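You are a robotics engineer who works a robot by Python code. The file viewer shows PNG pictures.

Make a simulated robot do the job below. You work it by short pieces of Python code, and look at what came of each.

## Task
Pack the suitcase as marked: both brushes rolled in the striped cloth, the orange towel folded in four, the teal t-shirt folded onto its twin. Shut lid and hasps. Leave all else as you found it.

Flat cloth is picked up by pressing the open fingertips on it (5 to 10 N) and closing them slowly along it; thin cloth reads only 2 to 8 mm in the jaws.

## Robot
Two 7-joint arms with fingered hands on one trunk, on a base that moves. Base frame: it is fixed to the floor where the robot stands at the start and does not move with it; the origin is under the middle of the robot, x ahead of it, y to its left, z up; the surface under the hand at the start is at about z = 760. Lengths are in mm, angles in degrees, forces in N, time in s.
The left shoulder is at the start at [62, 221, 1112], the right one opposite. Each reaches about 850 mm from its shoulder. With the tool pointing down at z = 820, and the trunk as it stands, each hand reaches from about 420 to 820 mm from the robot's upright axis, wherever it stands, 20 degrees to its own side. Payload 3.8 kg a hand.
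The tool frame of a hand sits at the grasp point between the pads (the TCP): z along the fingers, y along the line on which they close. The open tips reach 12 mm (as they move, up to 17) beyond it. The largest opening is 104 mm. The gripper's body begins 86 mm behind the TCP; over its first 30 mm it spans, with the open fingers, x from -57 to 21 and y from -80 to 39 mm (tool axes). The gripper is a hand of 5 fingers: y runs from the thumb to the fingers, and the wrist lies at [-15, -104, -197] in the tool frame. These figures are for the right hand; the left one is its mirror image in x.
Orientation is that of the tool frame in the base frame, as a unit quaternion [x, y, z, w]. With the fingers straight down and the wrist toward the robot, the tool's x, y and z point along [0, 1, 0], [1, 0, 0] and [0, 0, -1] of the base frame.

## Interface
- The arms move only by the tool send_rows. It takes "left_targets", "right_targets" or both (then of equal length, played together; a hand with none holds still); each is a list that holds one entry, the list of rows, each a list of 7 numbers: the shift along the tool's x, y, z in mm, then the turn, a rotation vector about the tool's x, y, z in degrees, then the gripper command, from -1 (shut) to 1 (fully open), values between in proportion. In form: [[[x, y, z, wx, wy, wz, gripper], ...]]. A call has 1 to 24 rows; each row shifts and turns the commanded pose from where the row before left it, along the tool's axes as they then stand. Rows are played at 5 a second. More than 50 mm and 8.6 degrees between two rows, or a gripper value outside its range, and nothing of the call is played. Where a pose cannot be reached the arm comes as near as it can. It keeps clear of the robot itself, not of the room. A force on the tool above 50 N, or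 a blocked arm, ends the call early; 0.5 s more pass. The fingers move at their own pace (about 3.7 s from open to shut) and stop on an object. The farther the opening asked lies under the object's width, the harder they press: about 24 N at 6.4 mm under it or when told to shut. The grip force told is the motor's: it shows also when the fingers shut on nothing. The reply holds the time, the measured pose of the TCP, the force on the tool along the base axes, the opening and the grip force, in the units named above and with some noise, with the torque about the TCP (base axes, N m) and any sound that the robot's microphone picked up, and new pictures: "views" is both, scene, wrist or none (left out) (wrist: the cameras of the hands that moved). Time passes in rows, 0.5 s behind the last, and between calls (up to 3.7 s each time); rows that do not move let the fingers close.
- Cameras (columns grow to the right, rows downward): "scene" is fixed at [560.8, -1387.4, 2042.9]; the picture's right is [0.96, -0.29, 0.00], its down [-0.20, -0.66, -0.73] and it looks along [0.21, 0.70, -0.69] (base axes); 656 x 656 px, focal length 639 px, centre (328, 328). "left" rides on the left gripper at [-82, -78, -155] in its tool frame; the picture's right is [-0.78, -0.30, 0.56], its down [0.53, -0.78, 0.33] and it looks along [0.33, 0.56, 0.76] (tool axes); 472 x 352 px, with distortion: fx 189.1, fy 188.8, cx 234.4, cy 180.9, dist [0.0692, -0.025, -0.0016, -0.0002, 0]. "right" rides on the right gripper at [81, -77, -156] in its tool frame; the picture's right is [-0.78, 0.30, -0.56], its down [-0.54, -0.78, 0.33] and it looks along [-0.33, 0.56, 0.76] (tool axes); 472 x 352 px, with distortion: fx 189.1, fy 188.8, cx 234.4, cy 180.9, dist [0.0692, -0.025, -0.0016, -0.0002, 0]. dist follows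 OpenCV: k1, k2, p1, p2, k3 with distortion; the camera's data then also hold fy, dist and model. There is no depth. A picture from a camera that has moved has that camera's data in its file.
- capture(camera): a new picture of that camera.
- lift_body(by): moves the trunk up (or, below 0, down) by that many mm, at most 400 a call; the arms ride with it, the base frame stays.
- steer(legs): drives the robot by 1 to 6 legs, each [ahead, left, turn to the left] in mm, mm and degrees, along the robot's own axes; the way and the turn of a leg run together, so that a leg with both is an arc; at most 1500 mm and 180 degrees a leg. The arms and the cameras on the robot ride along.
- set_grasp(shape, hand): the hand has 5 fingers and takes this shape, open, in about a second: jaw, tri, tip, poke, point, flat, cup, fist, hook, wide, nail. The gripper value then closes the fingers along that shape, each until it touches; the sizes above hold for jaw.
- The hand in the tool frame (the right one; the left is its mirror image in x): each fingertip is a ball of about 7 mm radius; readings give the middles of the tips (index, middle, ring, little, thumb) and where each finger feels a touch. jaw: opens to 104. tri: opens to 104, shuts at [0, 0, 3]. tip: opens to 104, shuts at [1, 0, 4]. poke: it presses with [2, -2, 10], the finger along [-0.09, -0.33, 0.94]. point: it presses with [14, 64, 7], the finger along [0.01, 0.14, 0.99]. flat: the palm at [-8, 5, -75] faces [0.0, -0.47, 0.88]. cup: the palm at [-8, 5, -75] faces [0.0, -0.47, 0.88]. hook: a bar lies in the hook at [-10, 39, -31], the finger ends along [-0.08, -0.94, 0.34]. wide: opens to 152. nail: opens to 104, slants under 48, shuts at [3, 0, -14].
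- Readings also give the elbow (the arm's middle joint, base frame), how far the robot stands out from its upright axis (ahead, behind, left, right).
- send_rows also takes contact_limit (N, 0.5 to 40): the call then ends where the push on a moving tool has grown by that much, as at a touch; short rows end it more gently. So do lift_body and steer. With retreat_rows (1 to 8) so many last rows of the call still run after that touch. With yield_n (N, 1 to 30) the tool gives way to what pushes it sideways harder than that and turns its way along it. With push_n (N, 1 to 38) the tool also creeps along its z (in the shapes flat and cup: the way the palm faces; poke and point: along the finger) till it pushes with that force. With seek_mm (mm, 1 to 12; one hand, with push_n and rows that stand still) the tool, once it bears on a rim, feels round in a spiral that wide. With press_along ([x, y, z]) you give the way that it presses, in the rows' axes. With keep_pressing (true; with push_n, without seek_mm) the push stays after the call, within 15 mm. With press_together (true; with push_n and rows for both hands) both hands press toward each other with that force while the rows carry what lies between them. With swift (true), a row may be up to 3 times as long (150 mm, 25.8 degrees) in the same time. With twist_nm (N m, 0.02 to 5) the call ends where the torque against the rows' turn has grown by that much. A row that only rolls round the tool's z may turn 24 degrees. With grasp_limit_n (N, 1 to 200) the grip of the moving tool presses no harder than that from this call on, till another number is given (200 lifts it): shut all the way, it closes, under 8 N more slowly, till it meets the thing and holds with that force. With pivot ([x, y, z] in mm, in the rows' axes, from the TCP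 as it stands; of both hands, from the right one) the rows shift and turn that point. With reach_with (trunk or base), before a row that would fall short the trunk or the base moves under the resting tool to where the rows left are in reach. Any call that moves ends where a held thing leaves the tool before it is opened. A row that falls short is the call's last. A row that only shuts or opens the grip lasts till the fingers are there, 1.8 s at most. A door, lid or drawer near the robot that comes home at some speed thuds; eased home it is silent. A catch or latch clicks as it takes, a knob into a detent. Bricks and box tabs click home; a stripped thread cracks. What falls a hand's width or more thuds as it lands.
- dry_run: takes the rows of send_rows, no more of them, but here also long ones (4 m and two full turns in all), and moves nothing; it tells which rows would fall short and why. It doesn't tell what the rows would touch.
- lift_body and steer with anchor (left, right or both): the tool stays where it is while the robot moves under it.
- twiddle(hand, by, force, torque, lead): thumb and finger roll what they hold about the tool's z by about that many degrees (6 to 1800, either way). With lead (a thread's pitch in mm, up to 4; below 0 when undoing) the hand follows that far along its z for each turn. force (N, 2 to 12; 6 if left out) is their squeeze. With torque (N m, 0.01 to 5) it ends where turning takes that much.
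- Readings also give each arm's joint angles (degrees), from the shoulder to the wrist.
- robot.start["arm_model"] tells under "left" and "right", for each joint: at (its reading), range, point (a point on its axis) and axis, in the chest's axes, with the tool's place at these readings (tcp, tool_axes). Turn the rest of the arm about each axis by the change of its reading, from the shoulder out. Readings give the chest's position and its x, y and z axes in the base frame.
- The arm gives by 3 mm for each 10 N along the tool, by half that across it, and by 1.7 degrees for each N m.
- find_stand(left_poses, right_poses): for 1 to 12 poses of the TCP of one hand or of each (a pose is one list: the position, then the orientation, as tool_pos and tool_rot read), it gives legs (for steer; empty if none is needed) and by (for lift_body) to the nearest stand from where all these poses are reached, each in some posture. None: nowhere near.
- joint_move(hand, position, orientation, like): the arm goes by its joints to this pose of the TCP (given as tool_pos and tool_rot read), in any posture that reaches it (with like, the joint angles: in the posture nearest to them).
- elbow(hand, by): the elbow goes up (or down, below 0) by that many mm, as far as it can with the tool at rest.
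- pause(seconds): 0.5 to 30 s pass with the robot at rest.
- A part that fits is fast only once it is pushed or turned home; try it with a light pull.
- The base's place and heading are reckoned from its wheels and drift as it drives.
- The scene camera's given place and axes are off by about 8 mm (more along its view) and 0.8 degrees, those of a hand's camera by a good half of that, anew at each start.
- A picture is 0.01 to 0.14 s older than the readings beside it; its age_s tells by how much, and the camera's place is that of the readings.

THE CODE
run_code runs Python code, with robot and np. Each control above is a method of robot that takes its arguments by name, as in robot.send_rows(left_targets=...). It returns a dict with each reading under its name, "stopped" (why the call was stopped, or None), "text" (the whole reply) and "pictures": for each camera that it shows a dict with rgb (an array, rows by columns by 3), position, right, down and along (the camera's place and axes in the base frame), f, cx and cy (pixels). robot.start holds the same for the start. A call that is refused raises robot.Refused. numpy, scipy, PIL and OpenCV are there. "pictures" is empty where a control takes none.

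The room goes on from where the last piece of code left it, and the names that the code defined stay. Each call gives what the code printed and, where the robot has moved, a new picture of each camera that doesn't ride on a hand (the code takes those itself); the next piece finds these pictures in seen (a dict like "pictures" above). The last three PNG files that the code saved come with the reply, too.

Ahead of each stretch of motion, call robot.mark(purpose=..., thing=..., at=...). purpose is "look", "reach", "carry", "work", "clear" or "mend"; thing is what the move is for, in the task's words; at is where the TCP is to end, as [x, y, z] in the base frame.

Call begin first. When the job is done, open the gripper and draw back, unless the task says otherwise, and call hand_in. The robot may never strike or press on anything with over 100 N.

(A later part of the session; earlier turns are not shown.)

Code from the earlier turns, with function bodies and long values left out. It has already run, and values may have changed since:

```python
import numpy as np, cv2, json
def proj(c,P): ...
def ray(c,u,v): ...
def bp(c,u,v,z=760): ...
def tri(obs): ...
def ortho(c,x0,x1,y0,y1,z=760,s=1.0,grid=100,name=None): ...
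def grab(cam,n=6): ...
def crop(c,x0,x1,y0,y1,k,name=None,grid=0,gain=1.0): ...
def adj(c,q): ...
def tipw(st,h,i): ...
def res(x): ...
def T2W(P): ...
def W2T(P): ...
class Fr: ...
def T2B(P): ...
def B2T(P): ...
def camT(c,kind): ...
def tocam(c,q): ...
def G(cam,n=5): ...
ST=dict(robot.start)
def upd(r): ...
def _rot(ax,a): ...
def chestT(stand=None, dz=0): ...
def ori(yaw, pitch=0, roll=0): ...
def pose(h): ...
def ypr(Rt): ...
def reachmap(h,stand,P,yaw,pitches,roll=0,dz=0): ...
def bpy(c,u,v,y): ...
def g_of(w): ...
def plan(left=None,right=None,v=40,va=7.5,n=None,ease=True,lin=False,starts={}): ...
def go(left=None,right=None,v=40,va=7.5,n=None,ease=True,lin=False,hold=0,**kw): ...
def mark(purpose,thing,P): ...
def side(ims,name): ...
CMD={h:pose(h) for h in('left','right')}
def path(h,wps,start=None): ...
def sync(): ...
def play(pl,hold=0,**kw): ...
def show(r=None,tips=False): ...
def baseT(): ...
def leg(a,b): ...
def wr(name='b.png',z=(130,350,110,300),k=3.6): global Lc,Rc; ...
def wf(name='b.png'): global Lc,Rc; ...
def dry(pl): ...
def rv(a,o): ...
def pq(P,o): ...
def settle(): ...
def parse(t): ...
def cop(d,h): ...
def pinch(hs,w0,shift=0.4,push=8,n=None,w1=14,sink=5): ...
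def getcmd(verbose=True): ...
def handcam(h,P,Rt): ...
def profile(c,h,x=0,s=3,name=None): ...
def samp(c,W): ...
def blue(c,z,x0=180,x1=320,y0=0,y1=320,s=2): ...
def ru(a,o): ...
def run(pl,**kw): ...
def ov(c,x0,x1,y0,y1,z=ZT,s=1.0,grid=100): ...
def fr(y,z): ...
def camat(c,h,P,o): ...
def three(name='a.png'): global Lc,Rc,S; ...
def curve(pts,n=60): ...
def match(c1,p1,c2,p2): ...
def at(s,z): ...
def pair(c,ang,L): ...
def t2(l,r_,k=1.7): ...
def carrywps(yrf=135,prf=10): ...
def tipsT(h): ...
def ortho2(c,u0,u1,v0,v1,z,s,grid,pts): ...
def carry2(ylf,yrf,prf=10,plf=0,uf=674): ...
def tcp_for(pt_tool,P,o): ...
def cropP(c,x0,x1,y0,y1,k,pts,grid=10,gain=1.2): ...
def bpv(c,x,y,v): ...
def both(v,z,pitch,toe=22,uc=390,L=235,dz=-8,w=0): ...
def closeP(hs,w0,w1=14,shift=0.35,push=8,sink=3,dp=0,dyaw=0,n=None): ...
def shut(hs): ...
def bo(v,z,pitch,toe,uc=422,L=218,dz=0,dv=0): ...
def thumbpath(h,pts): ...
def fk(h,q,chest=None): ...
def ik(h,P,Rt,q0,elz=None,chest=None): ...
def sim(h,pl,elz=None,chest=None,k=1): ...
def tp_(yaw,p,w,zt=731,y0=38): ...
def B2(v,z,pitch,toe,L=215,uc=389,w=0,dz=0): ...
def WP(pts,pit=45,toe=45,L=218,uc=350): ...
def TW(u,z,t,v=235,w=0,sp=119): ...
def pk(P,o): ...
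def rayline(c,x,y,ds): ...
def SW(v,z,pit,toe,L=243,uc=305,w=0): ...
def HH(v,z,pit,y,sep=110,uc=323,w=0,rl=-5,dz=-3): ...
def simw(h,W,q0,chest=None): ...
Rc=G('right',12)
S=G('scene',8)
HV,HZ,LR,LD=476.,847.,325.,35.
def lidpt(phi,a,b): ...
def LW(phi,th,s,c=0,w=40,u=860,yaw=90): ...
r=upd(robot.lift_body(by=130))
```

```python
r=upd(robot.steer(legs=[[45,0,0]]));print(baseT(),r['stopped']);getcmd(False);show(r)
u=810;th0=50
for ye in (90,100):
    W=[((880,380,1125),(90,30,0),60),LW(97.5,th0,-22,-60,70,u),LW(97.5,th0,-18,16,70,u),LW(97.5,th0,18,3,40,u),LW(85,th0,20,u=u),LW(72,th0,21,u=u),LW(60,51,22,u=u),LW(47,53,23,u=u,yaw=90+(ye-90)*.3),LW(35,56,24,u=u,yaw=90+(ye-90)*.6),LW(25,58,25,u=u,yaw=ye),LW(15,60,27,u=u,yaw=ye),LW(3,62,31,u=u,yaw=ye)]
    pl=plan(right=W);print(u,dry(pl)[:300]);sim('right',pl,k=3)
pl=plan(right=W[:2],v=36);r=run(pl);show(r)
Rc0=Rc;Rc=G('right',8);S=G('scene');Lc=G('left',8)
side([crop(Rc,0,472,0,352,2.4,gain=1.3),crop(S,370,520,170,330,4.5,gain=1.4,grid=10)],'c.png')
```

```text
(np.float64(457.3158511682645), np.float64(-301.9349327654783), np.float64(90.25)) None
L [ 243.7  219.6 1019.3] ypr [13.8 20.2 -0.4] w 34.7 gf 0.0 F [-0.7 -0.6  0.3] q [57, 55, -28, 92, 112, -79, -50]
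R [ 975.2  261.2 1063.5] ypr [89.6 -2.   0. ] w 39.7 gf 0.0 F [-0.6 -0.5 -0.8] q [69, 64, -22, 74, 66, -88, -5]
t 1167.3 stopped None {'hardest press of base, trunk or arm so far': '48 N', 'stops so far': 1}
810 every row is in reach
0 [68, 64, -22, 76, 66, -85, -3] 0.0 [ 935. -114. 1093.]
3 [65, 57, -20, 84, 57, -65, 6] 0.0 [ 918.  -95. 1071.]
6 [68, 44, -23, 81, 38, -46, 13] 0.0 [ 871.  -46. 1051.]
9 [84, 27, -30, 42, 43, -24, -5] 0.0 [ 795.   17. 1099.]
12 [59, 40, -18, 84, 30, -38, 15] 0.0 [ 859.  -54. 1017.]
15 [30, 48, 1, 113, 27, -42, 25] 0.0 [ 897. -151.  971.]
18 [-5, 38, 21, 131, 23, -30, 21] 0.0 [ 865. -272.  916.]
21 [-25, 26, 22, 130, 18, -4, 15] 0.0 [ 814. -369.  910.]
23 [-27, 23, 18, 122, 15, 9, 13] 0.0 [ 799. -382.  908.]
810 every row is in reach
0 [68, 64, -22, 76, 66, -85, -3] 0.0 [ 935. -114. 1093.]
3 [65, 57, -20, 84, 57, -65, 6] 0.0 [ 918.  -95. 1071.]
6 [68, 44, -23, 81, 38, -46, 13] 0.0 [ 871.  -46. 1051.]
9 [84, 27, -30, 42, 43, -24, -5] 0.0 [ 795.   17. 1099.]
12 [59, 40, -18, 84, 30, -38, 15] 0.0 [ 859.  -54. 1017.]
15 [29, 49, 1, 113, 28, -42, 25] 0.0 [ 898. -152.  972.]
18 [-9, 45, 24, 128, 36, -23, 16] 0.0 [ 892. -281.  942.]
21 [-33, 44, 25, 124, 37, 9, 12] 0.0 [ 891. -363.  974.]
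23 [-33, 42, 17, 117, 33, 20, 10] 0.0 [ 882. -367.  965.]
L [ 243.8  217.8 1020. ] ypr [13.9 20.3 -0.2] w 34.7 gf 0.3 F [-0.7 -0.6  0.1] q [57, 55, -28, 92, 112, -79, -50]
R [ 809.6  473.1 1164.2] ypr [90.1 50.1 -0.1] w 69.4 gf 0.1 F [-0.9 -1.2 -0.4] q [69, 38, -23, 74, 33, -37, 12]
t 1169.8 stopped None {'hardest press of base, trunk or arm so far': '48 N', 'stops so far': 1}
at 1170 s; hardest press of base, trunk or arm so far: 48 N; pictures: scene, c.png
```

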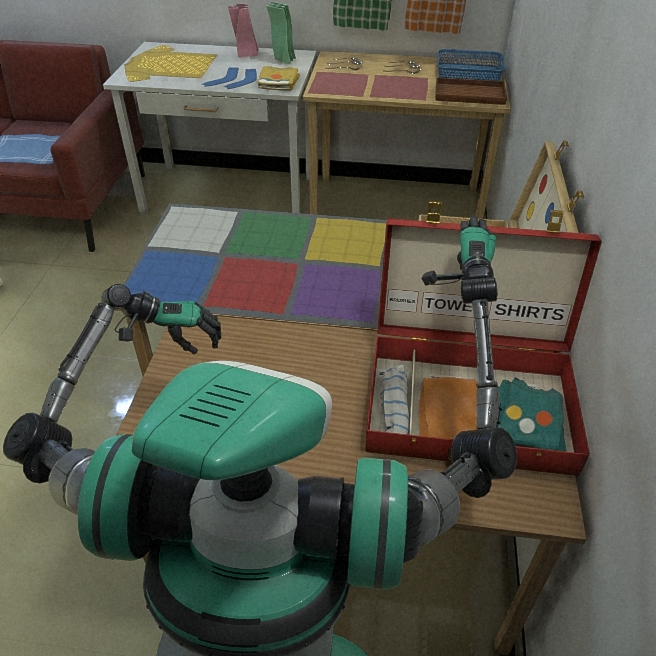

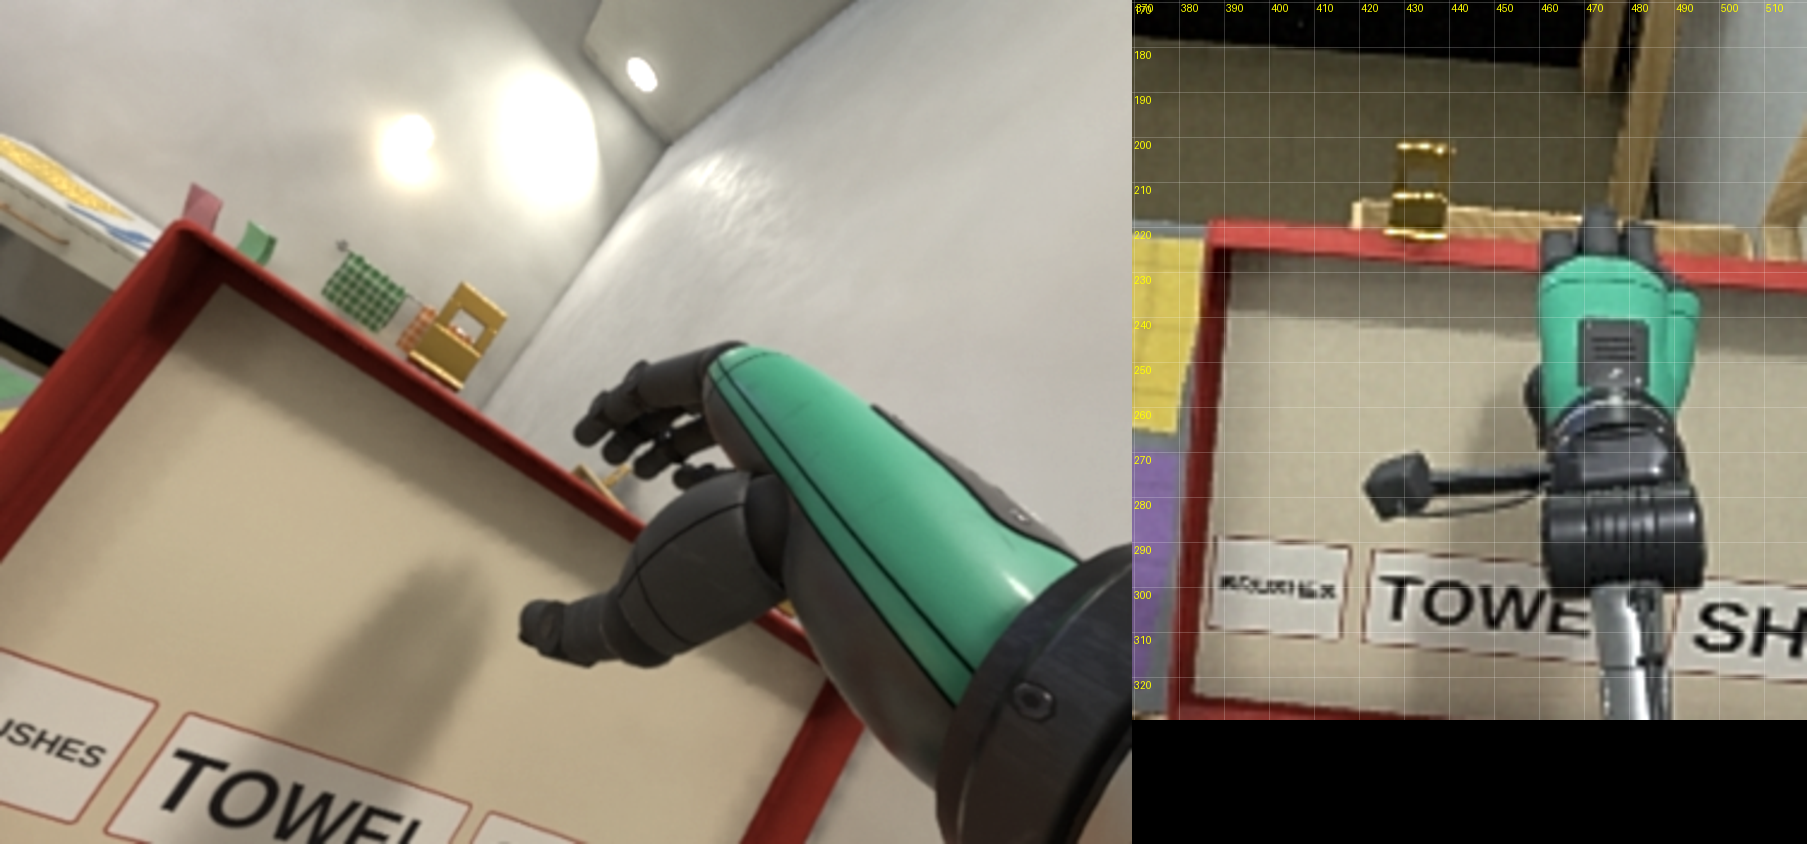

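```python
def pts3(phi=97.5):
    out=[]
    for u_ in (620,1124):
        for a,b in ((0,0),(0,LD)): q=lidpt(phi,a,b);out.append((u_,q[0],q[1]))
    for u_ in (721,749):
        for a,b in ((2,22),(55,22)): q=lidpt(phi,a,b);out.append((u_,q[0],q[1]))
    return out
a=cropP(Rc,40,260,70,230,4.5,pts3()+list(tipsT('right')),grid=10,gain=1.4)
b=cropP(Lc,60,260,60,220,4.5,pts3()+list(tipsT('right')),grid=10,gain=1.4)
side([a,b],'c.png')
print(tri([(Rc,74-3,92-2),(S,385.5-2.5,224+4.5)]))
print(tri([(Rc,74-3,92-2),(S,385.5,224)]))
print(tipsT('right'),proj(S,tipsT('right')[1]))
```

```text
(array([ 618.3,  541.2, 1162. ]), [9.667383163635936, 9.667383163635455])
(array([ 619. ,  551.6, 1163.9]), [3.9805356973604304, 3.980535697360544])
[[ 803.   503.1 1193.3]
 [ 820.7  503.  1194.1]
 [ 837.4  499.8 1196.3]
 [ 851.2  491.  1204.5]
 [ 809.3  448.8 1129.4]] [473.2 230.6]
at 1170 s; hardest press of base, trunk or arm so far: 48 N; pictures: c.png
```

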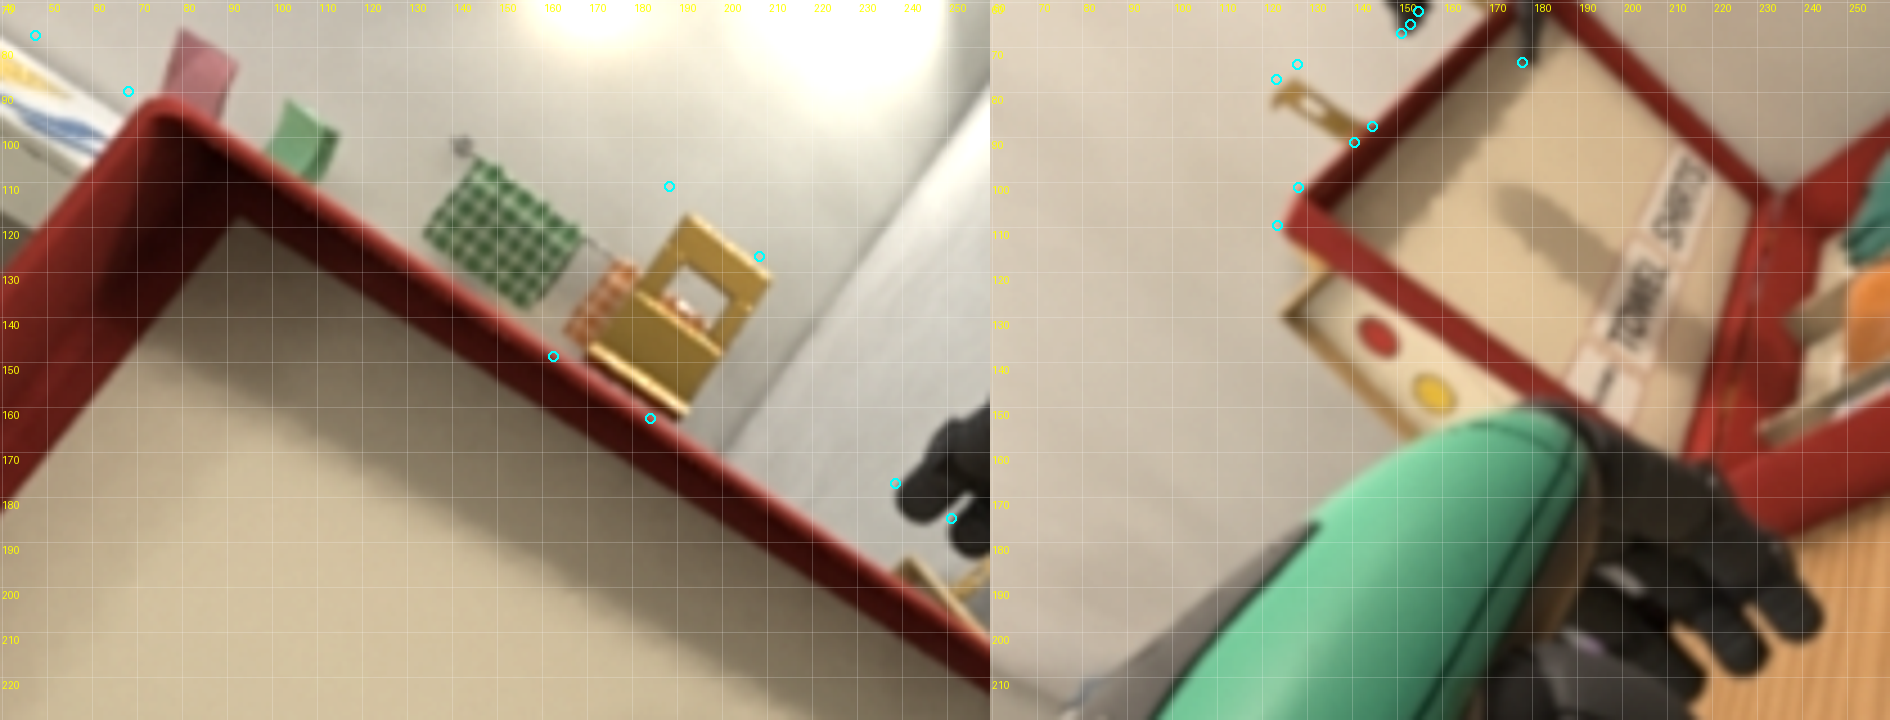

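```python
for p in pts3(): print(np.round(p),np.round(proj(Rc,np.array(p)),1),np.round(proj(Lc,np.array(p)),1))
print(Rc['position'],Lc['position'])
print('R-left',tri([(Rc,74-4,92-3),(Lc,130,101.5)]))
print('inner corner',tri([(Rc,93-4,118-3),(Lc,136.5,108.5)]))
print('hasp tip',tri([(Rc,201.5-4,124-3),(Lc,126.5,79)]))
print('hasp slot',tri([(Rc,194-4,136-3),(Lc,132.5,84)]))
print('label BRUSHES TR',tri([(Rc,66-4,293-3),(Lc,195,135.5)]))
side([crop(Lc,110,240,40,170,7,gain=1.5,grid=10),crop(Rc,0,130,70,352,3.2,gain=1.5,grid=10)],'c.png')
print('hand check',tri([(Rc,243-4,180-3),(Lc,152,69)]),tipsT('right')[0])
```

```text
[ 620.  518. 1169.] [47.3 77.4] [128.1 101.2]
[ 620.  553. 1165.] [68.1 89.9] [123.4 109.7]
[1124.  518. 1169.] [371.6 285.9] [182.5  50.7]
[1124.  553. 1165.] [352.9 273.4] [178.4  57.2]
[ 721.  540. 1168.] [162.5 148.7] [140.6  91.1]
[ 721.  547. 1221.] [188.2 110.9] [123.2  77.1]
[ 749.  540. 1168.] [183.9 162.5] [144.4  87.6]
[ 749.  547. 1221.] [208.2 126.4] [127.8  73.8]
[ 729.4  305.2 1201.5] [ 141.7  109.9 1141.1]
R-left (array([ 632.8,  526.1, 1168.3]), [1.9643266079910733, 1.9643266079906971])
inner corner (array([ 648.2,  543.7, 1150.5]), [5.477017066710111, 5.47701706671062])
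hasp tip (array([ 735.8,  555.1, 1216.4]), [2.294717551868622, 2.294717551868208])
hasp slot (array([ 736.5,  553.9, 1198.5]), [2.8570925069831183, 2.8570925069830233])
label BRUSHES TR (array([722.5, 523.9, 967.3]), [8.189117773516042, 8.1891177735161])
hand check (array([ 805.5,  507.4, 1190.6]), [2.785109370981642, 2.7851093709819654]) [ 803.   503.1 1193.3]
at 1170 s; hardest press of base, trunk or arm so far: 48 N; pictures: c.png
```

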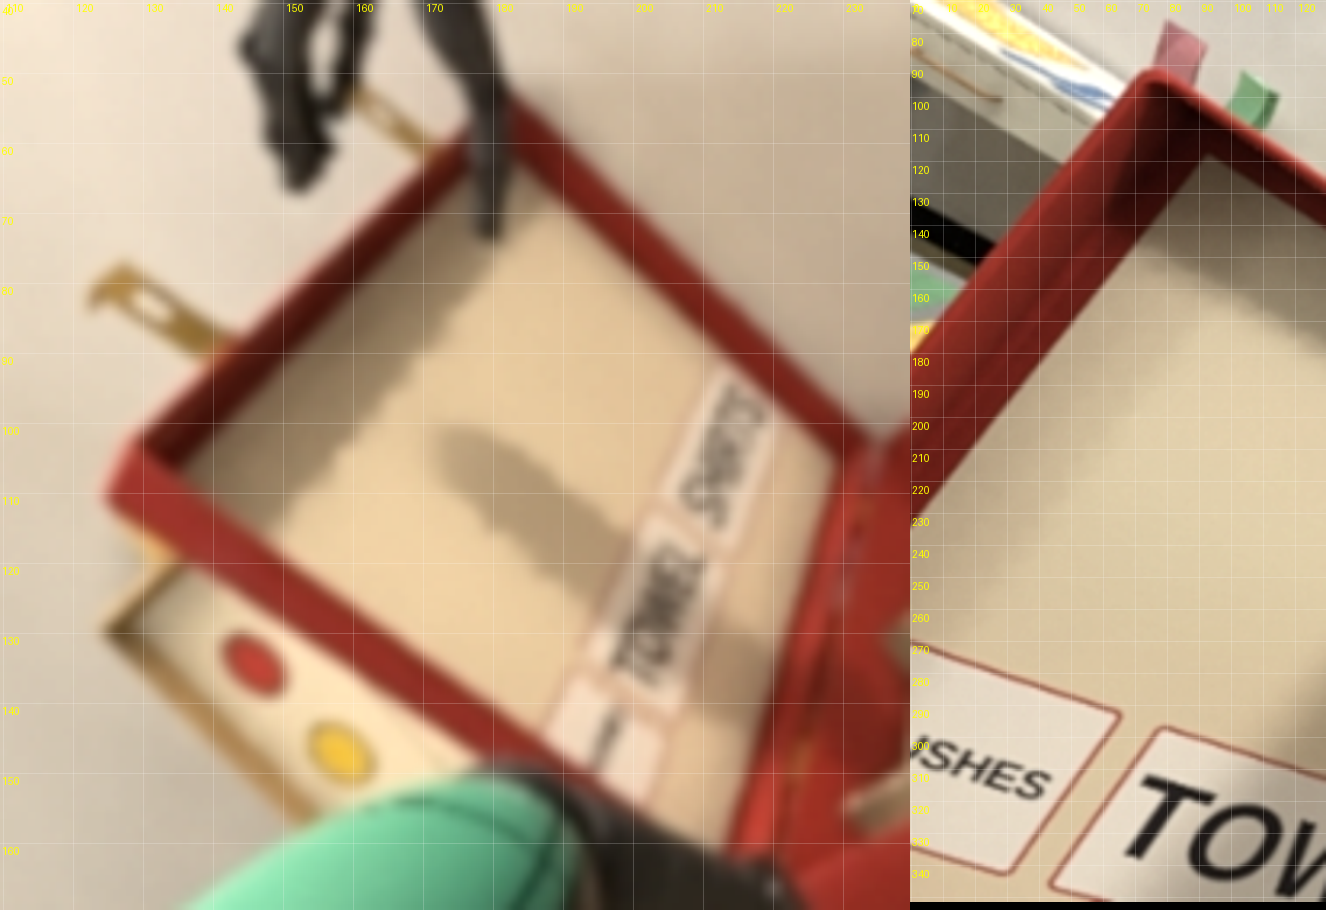

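```python
HV,LD=478.,34.;p0=98.3;u=810;th0=50
pl=plan(right=[LW(p0,th0,-22,-10,70,u),LW(p0,th0,-12,10,68,u),LW(p0,th0,6,10,56,u),LW(p0,th0,18,7,44,u)],n=10);sim('right',pl,k=3)
r=run(pl);show(r)
Rc=G('right',6);S=G('scene');Lc=G('left',8)
side([crop(Lc,100,230,30,160,7,gain=1.5,grid=10),crop(Rc,150,350,110,310,4.5,gain=1.5)],'c.png')
```

```text
0 [70, 37, -24, 72, 33, -36, 12] 0.0 [ 844.  -26. 1051.]
3 [76, 32, -27, 59, 36, -31, 6] 0.0 [ 823.   -5. 1071.]
6 [83, 27, -29, 44, 42, -25, -4] 0.0 [ 798.   14. 1096.]
9 [81, 27, -30, 42, 44, -22, -5] 0.0 [ 795.   13. 1088.]
!! off by right [-0.5 -1.2  5.3]
L [ 243.4  217.4 1020. ] ypr [13.9 20.3 -0.2] w 34.7 gf 0.2 F [-0.6 -0.5  0.1] q [57, 55, -28, 92, 112, -79, -50]
R [ 809.5  547.3 1129.2] ypr [89.8 50.6 -0.3] w 57.4 gf 14.2 F [-0.3  1.5  6.1] q [81, 27, -29, 43, 42, -22, -4]
t 1172.3 stopped None {'right_touch': [[7.0, 39.3, -7.4], None, [-27.3, 38.6, -6.0], [-42.3, 35.6, -10.1], None], 'hardest press of base, trunk or arm so far': '48 N', 'stops so far': 1}
at 1173 s; hardest press of base, trunk or arm so far: 48 N; pictures: scene, c.png
```

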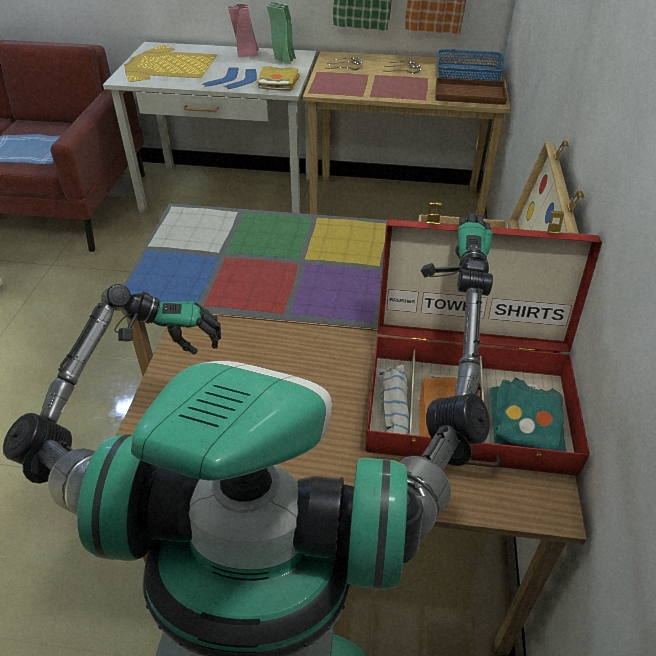

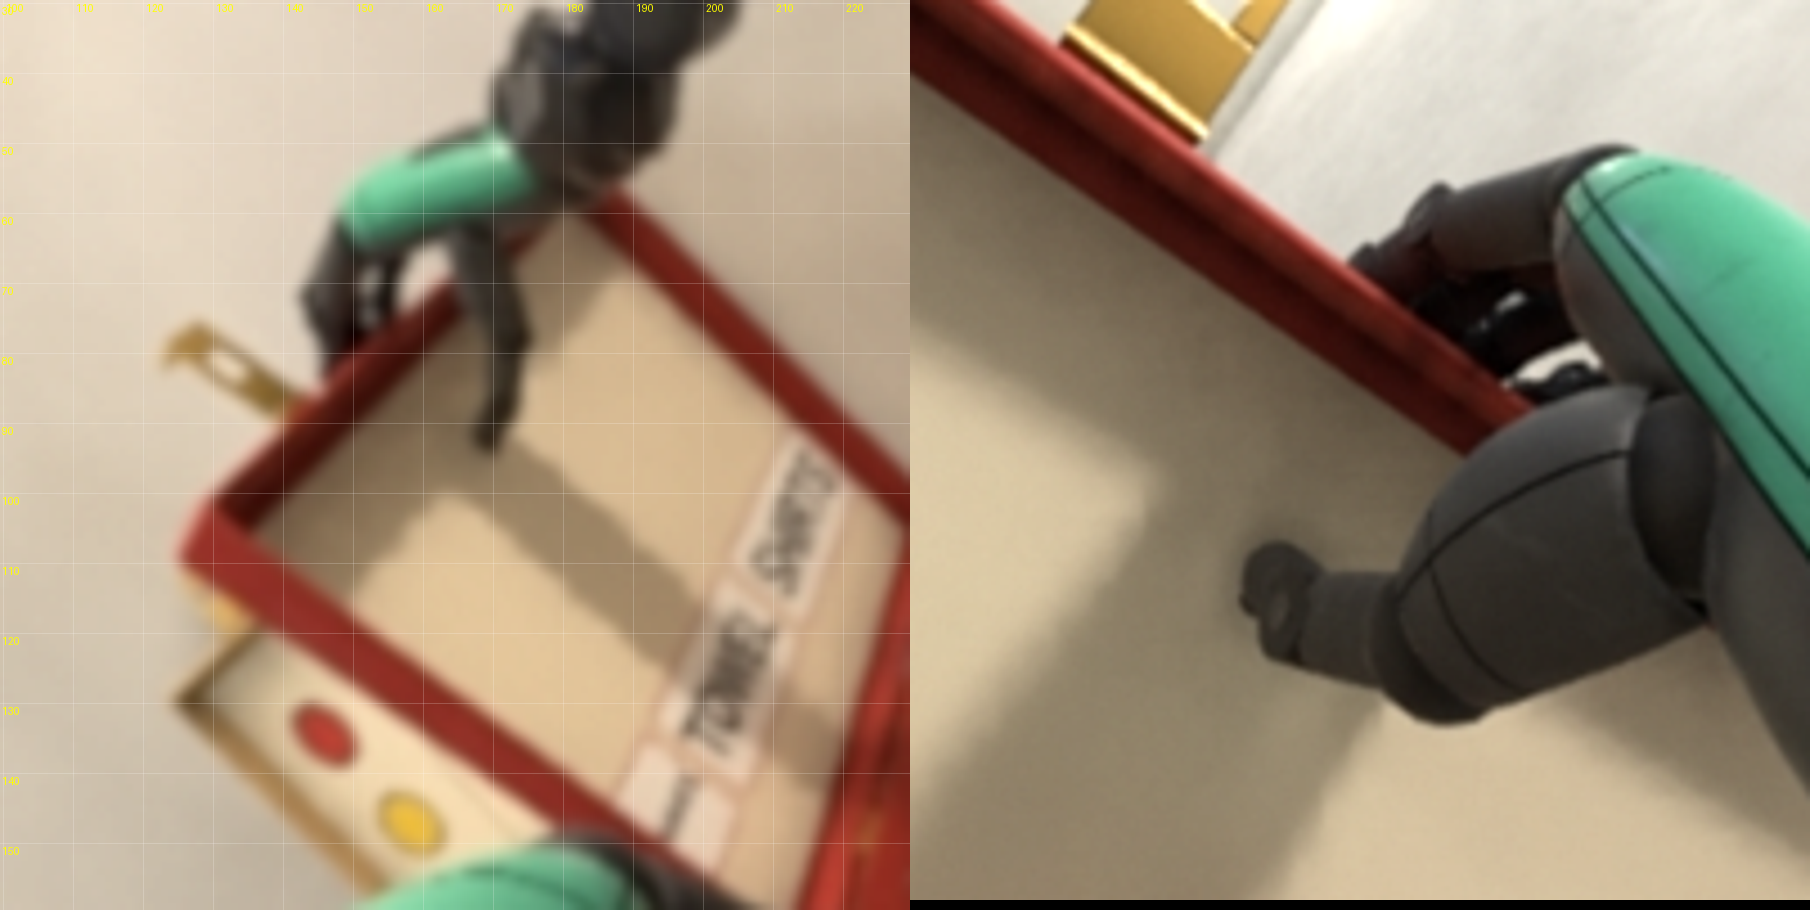

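```python
print(tipsT('right'),ST['right_fingertips'])
HV,LD=480.,39.
mark('work','lid',LW(3,62,31,u=u,w=48)[0])
W=[LW(98.3,50,13,3,54,u),LW(94,49,14,1,52,u),LW(88,48,16,0,50,u),LW(80,47,18,0,50,u)]
print([np.round(w[0]) for w in W],CMD['right'][0])
r=run(plan(right=W,n=8));show(r);print(ST.get('right_touch'))
Rc=G('right',6);S=G('scene');Lc=G('left',8)
side([crop(Lc,100,250,20,170,6,gain=1.5,grid=10),crop(Rc,150,350,110,310,4.5,gain=1.5)],'c.png')
```

```text
[[ 803.2  577.4 1157.8]
 [ 820.7  574.6 1156.9]
 [ 836.2  571.9 1159.3]
 [ 850.4  561.6 1168.9]
 [ 809.1  529.4 1103.6]] [[6.3, 41.2, 5.1], [-11.2, 38.7, 3.6], [-26.8, 38.8, 0.1], [-41.1, 39.7, -13.8], [0.5, -31.1, 2.4]]
[array([ 810.,  549., 1125.]), array([ 810.,  524., 1131.]), array([ 810.,  491., 1136.]), array([ 810.,  448., 1136.])] [ 810.   548.5 1123.9]
L [ 243.7  217.9 1020.2] ypr [13.9 20.3 -0.2] w 34.7 gf 0.0 F [-0.6 -0.6  0.2] q [57, 55, -28, 92, 112, -79, -50]
R [ 809.9  446.5 1136.4] ypr [89.8 47.2 -0.2] w 49.6 gf 0.1 F [-0.8 -0.2 -0.3] q [63, 42, -22, 82, 32, -41, 17]
t 1174.8 stopped None {'hardest press of base, trunk or arm so far': '48 N', 'stops so far': 1}
[[7.0, 39.3, -7.4], None, [-27.3, 38.6, -6.0], [-42.3, 35.6, -10.1], None]
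at 1175 s; hardest press of base, trunk or arm so far: 48 N; pictures: scene, c.png
```

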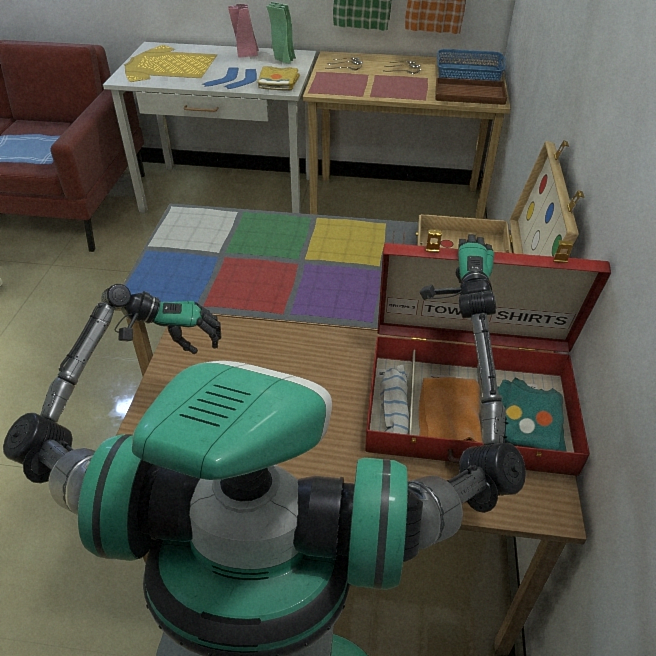

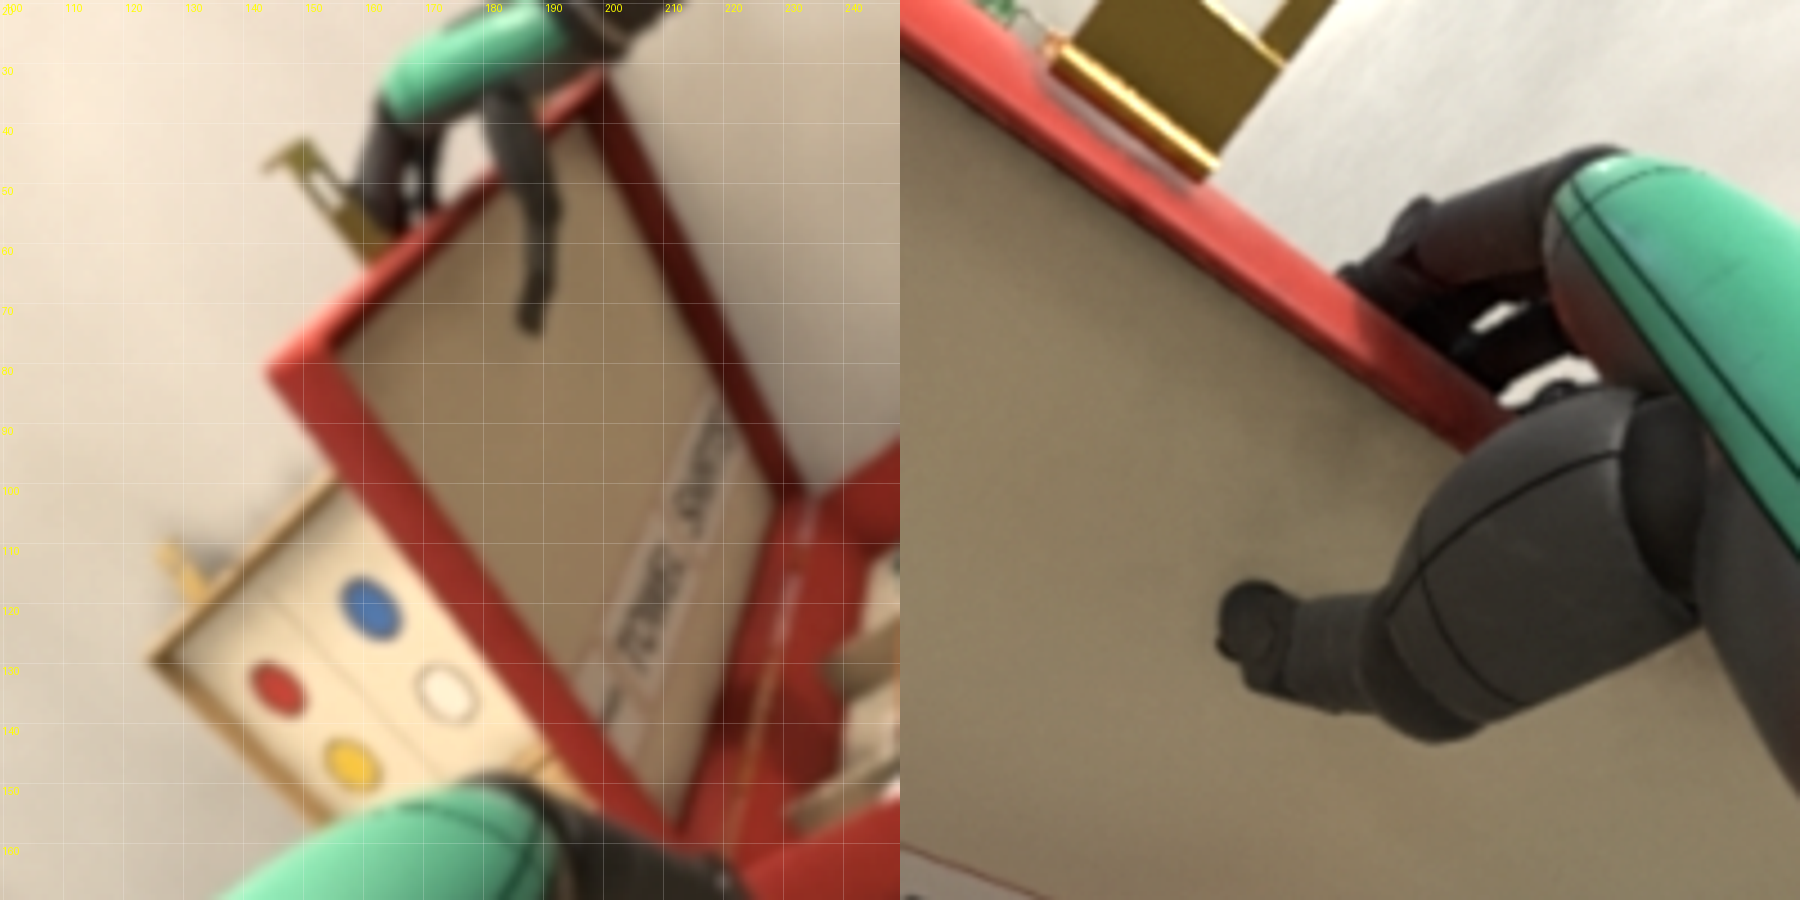

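```python
W=[LW(70,47,19,0,48,u),LW(58,50,21,0,47,u),LW(46,53,23,0,46,u),LW(34,56,25,0,46,u)]
pl=plan(right=W,v=20);sim('right',pl,k=4)
r=run(pl);show(r);print(r.get('right_touch'),B2T(ST['right_elbow']))
Rc=G('right',6);S=G('scene');Lc=G('left',8)
side([crop(Lc,160,330,20,190,5.3,gain=1.5,grid=10),crop(Rc,100,350,80,330,3.6,gain=1.5)],'c.png')
```

```text
0 [61, 43, -21, 85, 33, -41, 18] 0.0 [ 870.  -58. 1029.]
4 [43, 52, -10, 105, 30, -43, 27] 0.0 [ 905. -123. 1005.]
8 [16, 52, 8, 120, 24, -38, 32] 0.0 [ 910. -197.  969.]
12 [-5, 42, 20, 130, 18, -29, 29] 0.0 [ 880. -274.  929.]
13 [-8, 40, 21, 130, 18, -27, 28] 0.0 [ 875. -284.  925.]
L [ 243.8  217.8 1020.1] ypr [13.9 20.3 -0.2] w 34.7 gf 0.1 F [-0.6 -0.5  0.3] q [57, 55, -28, 92, 112, -79, -50]
R [ 810.   236.7 1030.7] ypr [89.8 55.8  0.1] w 46.8 gf 0.0 F [-1.1 -0.9 -0.9] q [-9, 42, 21, 131, 16, -27, 32]
t 1178.1 stopped None {'right_touch': [None, None, None, None, [0.4, -31.5, -23.0]], 'hardest press of base, trunk or arm so far': '48 N', 'stops so far': 1}
[None, None, None, None, [0.4, -31.5, -23.0]] [ 881.3 -285.6  932. ]
at 1178 s; hardest press of base, trunk or arm so far: 48 N; pictures: scene, c.png
```

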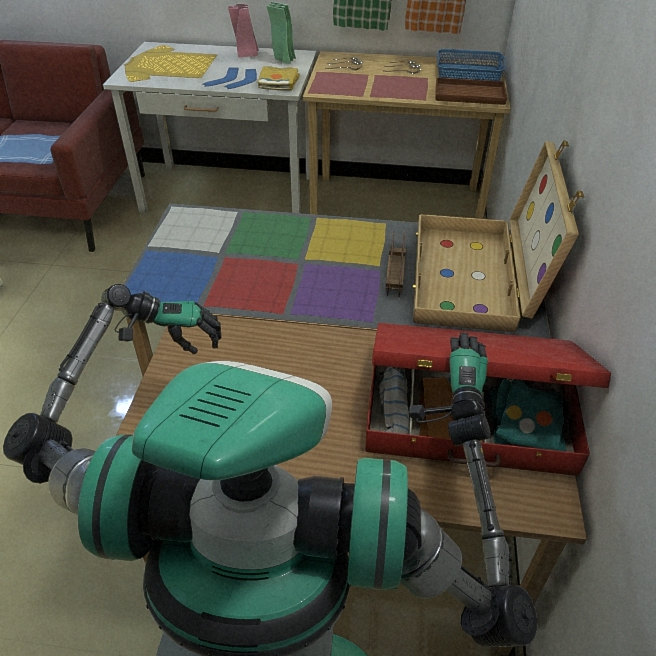

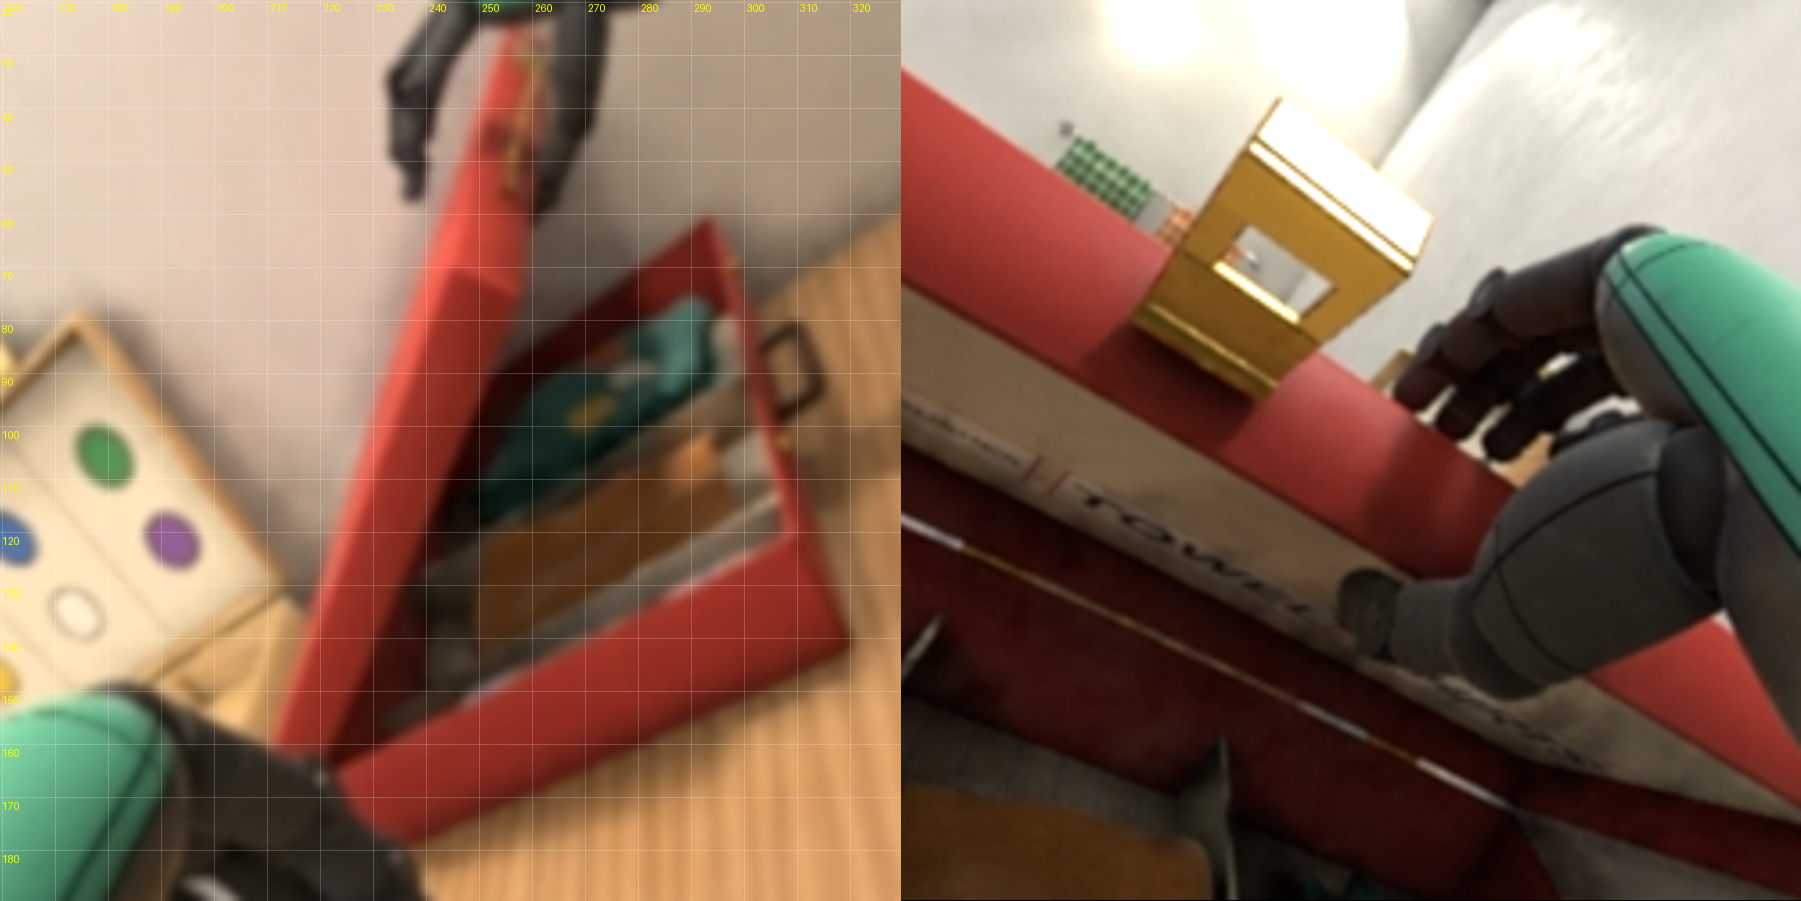

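```python
def TW(phi,th,a,b=-8,w=46,u=810,yaw=90):
    q=lidpt(phi,a,b);o=(yaw,th,0)
    return (tcp_for((0,-(w/2+8),2.5),(u,q[0],q[1]),o),o,w)
LR=328.
W=[TW(22,57,-20),TW(13,59,-14),TW(7,60,-11),TW(4,60,-9)]
print([np.round(w[0]) for w in W])
pl=plan(right=W,v=16);sim('right',pl,k=3)
r=run(pl);show(r);print(r.get('right_touch'),B2T(ST['right_elbow']),tipsT('right'))
Rc=G('right',6);S=G('scene');Lc=G('left',8)
side([crop(Lc,220,370,30,190,5.6,gain=1.5,grid=10),crop(Rc,100,350,80,330,3.6,gain=1.5)],'c.png')
```

```text
[array([810., 206., 982.]), array([810., 186., 938.]), array([810., 178., 906.]), array([810., 175., 889.])]
0 [-10, 41, 21, 131, 15, -25, 31] 0.0 [ 878. -292.  929.]
3 [-18, 35, 23, 132, 12, -17, 29] 0.0 [ 853. -332.  919.]
6 [-24, 28, 22, 129, 8, -7, 26] 0.0 [ 825. -362.  912.]
9 [-26, 23, 19, 124, 6, 3, 24] 0.0 [ 803. -376.  906.]
10 [-26, 23, 19, 123, 6, 4, 24] 0.0 [ 801. -377.  905.]
L [ 243.8  217.9 1020. ] ypr [13.9 20.3 -0.2] w 34.7 gf 0.1 F [-0.6 -0.5  0.4] q [57, 55, -28, 92, 112, -79, -50]
R [810.2 174.1 889.6] ypr [90.  59.9  0.1] w 47.1 gf 0.0 F [-1.1 -0.3 -1.3] q [-26, 23, 19, 123, 6, 4, 23]
t 1180.8 stopped None {'right_touch': [None, None, None, None, [-0.4, -28.5, -9.2]], 'hardest press of base, trunk or arm so far': '48 N', 'stops so far': 1}
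[None, None, None, None, [-0.4, -28.5, -9.2]] [ 801.3 -378.1  905.9] [[804.5 192.2 913.1]
 [821.8 193.  913.7]
 [837.3 189.9 916.1]
 [853.1 180.2 923.8]
 [809.7 160.  861.8]]
at 1181 s; hardest press of base, trunk or arm so far: 48 N; pictures: scene, c.png
```

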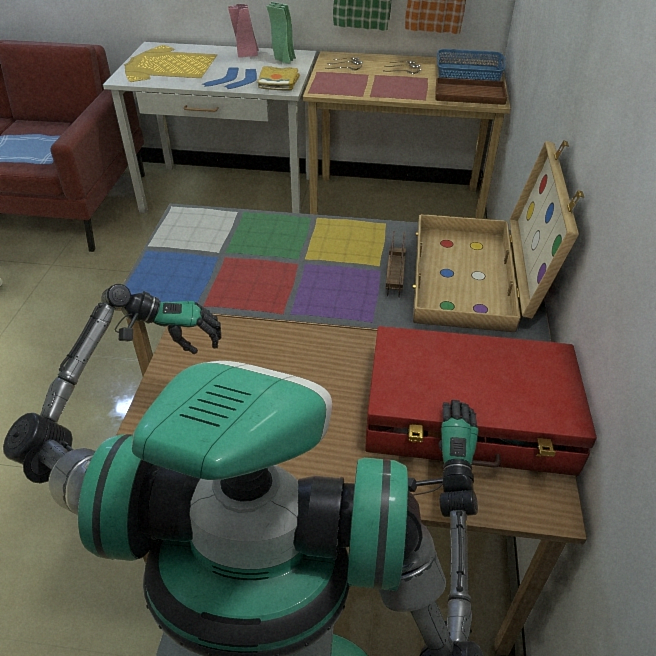

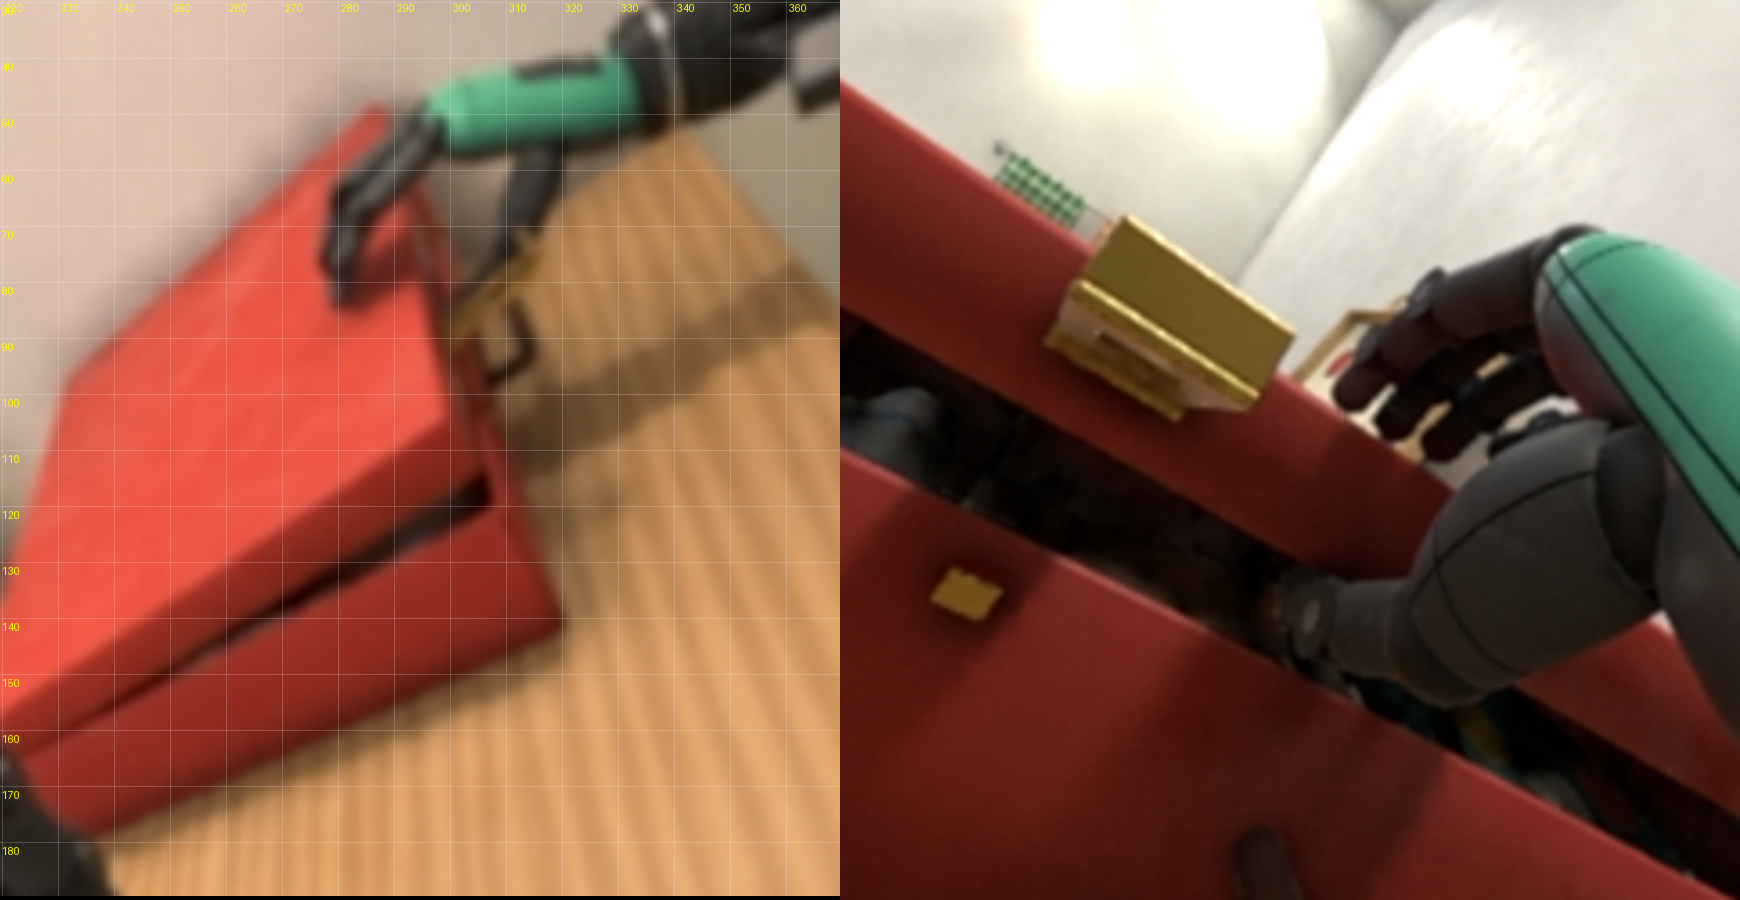

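```python
P=CMD['right'][0];o=(90,60,0)
W=[(P+[0,-5,-5],o,46),(P+[0,-11,-9.5],o,46),(P+[0,-17,-13],o,46),(P+[0,-28,-13],o,46)]
r=run(plan(right=W,n=12,ease=False));show(r);print(r.get('right_touch'),tipsT('right'))
print([l for l in r['text'].split('\n') if 'sound' in l.lower() or 'thud' in l or 'click' in l])
Rc=G('right',6);S=G('scene');Lc=G('left',8)
side([crop(Lc,220,370,30,190,5.6,gain=1.5,grid=10),crop(Rc,100,350,80,330,3.6,gain=1.5,grid=10)],'c.png')
crop(S,360,610,390,490,6,'s.png',grid=10,gain=1.4)
```

```text
L [ 243.8  217.7 1020.1] ypr [13.9 20.3 -0.2] w 34.7 gf 0.2 F [-0.7 -0.6  0.3] q [57, 55, -28, 92, 112, -79, -50]
R [809.7 146.4 876.5] ypr [89.9 59.8 -0. ] w 47.1 gf 0.1 F [-1.1 -0.7 -0.4] q [-32, 21, 20, 125, 6, 8, 23]
t 1183.8 stopped None {'heard': 'thud', 'hardest press of base, trunk or arm so far': '48 N', 'stops so far': 1}
None [[804.  164.5 900. ]
 [821.3 165.3 900.6]
 [836.7 162.2 903.1]
 [852.5 152.5 910.8]
 [808.1 134.  848. ]]
['heard: thud']
at 1184 s; hardest press of base, trunk or arm so far: 48 N; pictures: scene, c.png, s.png
```

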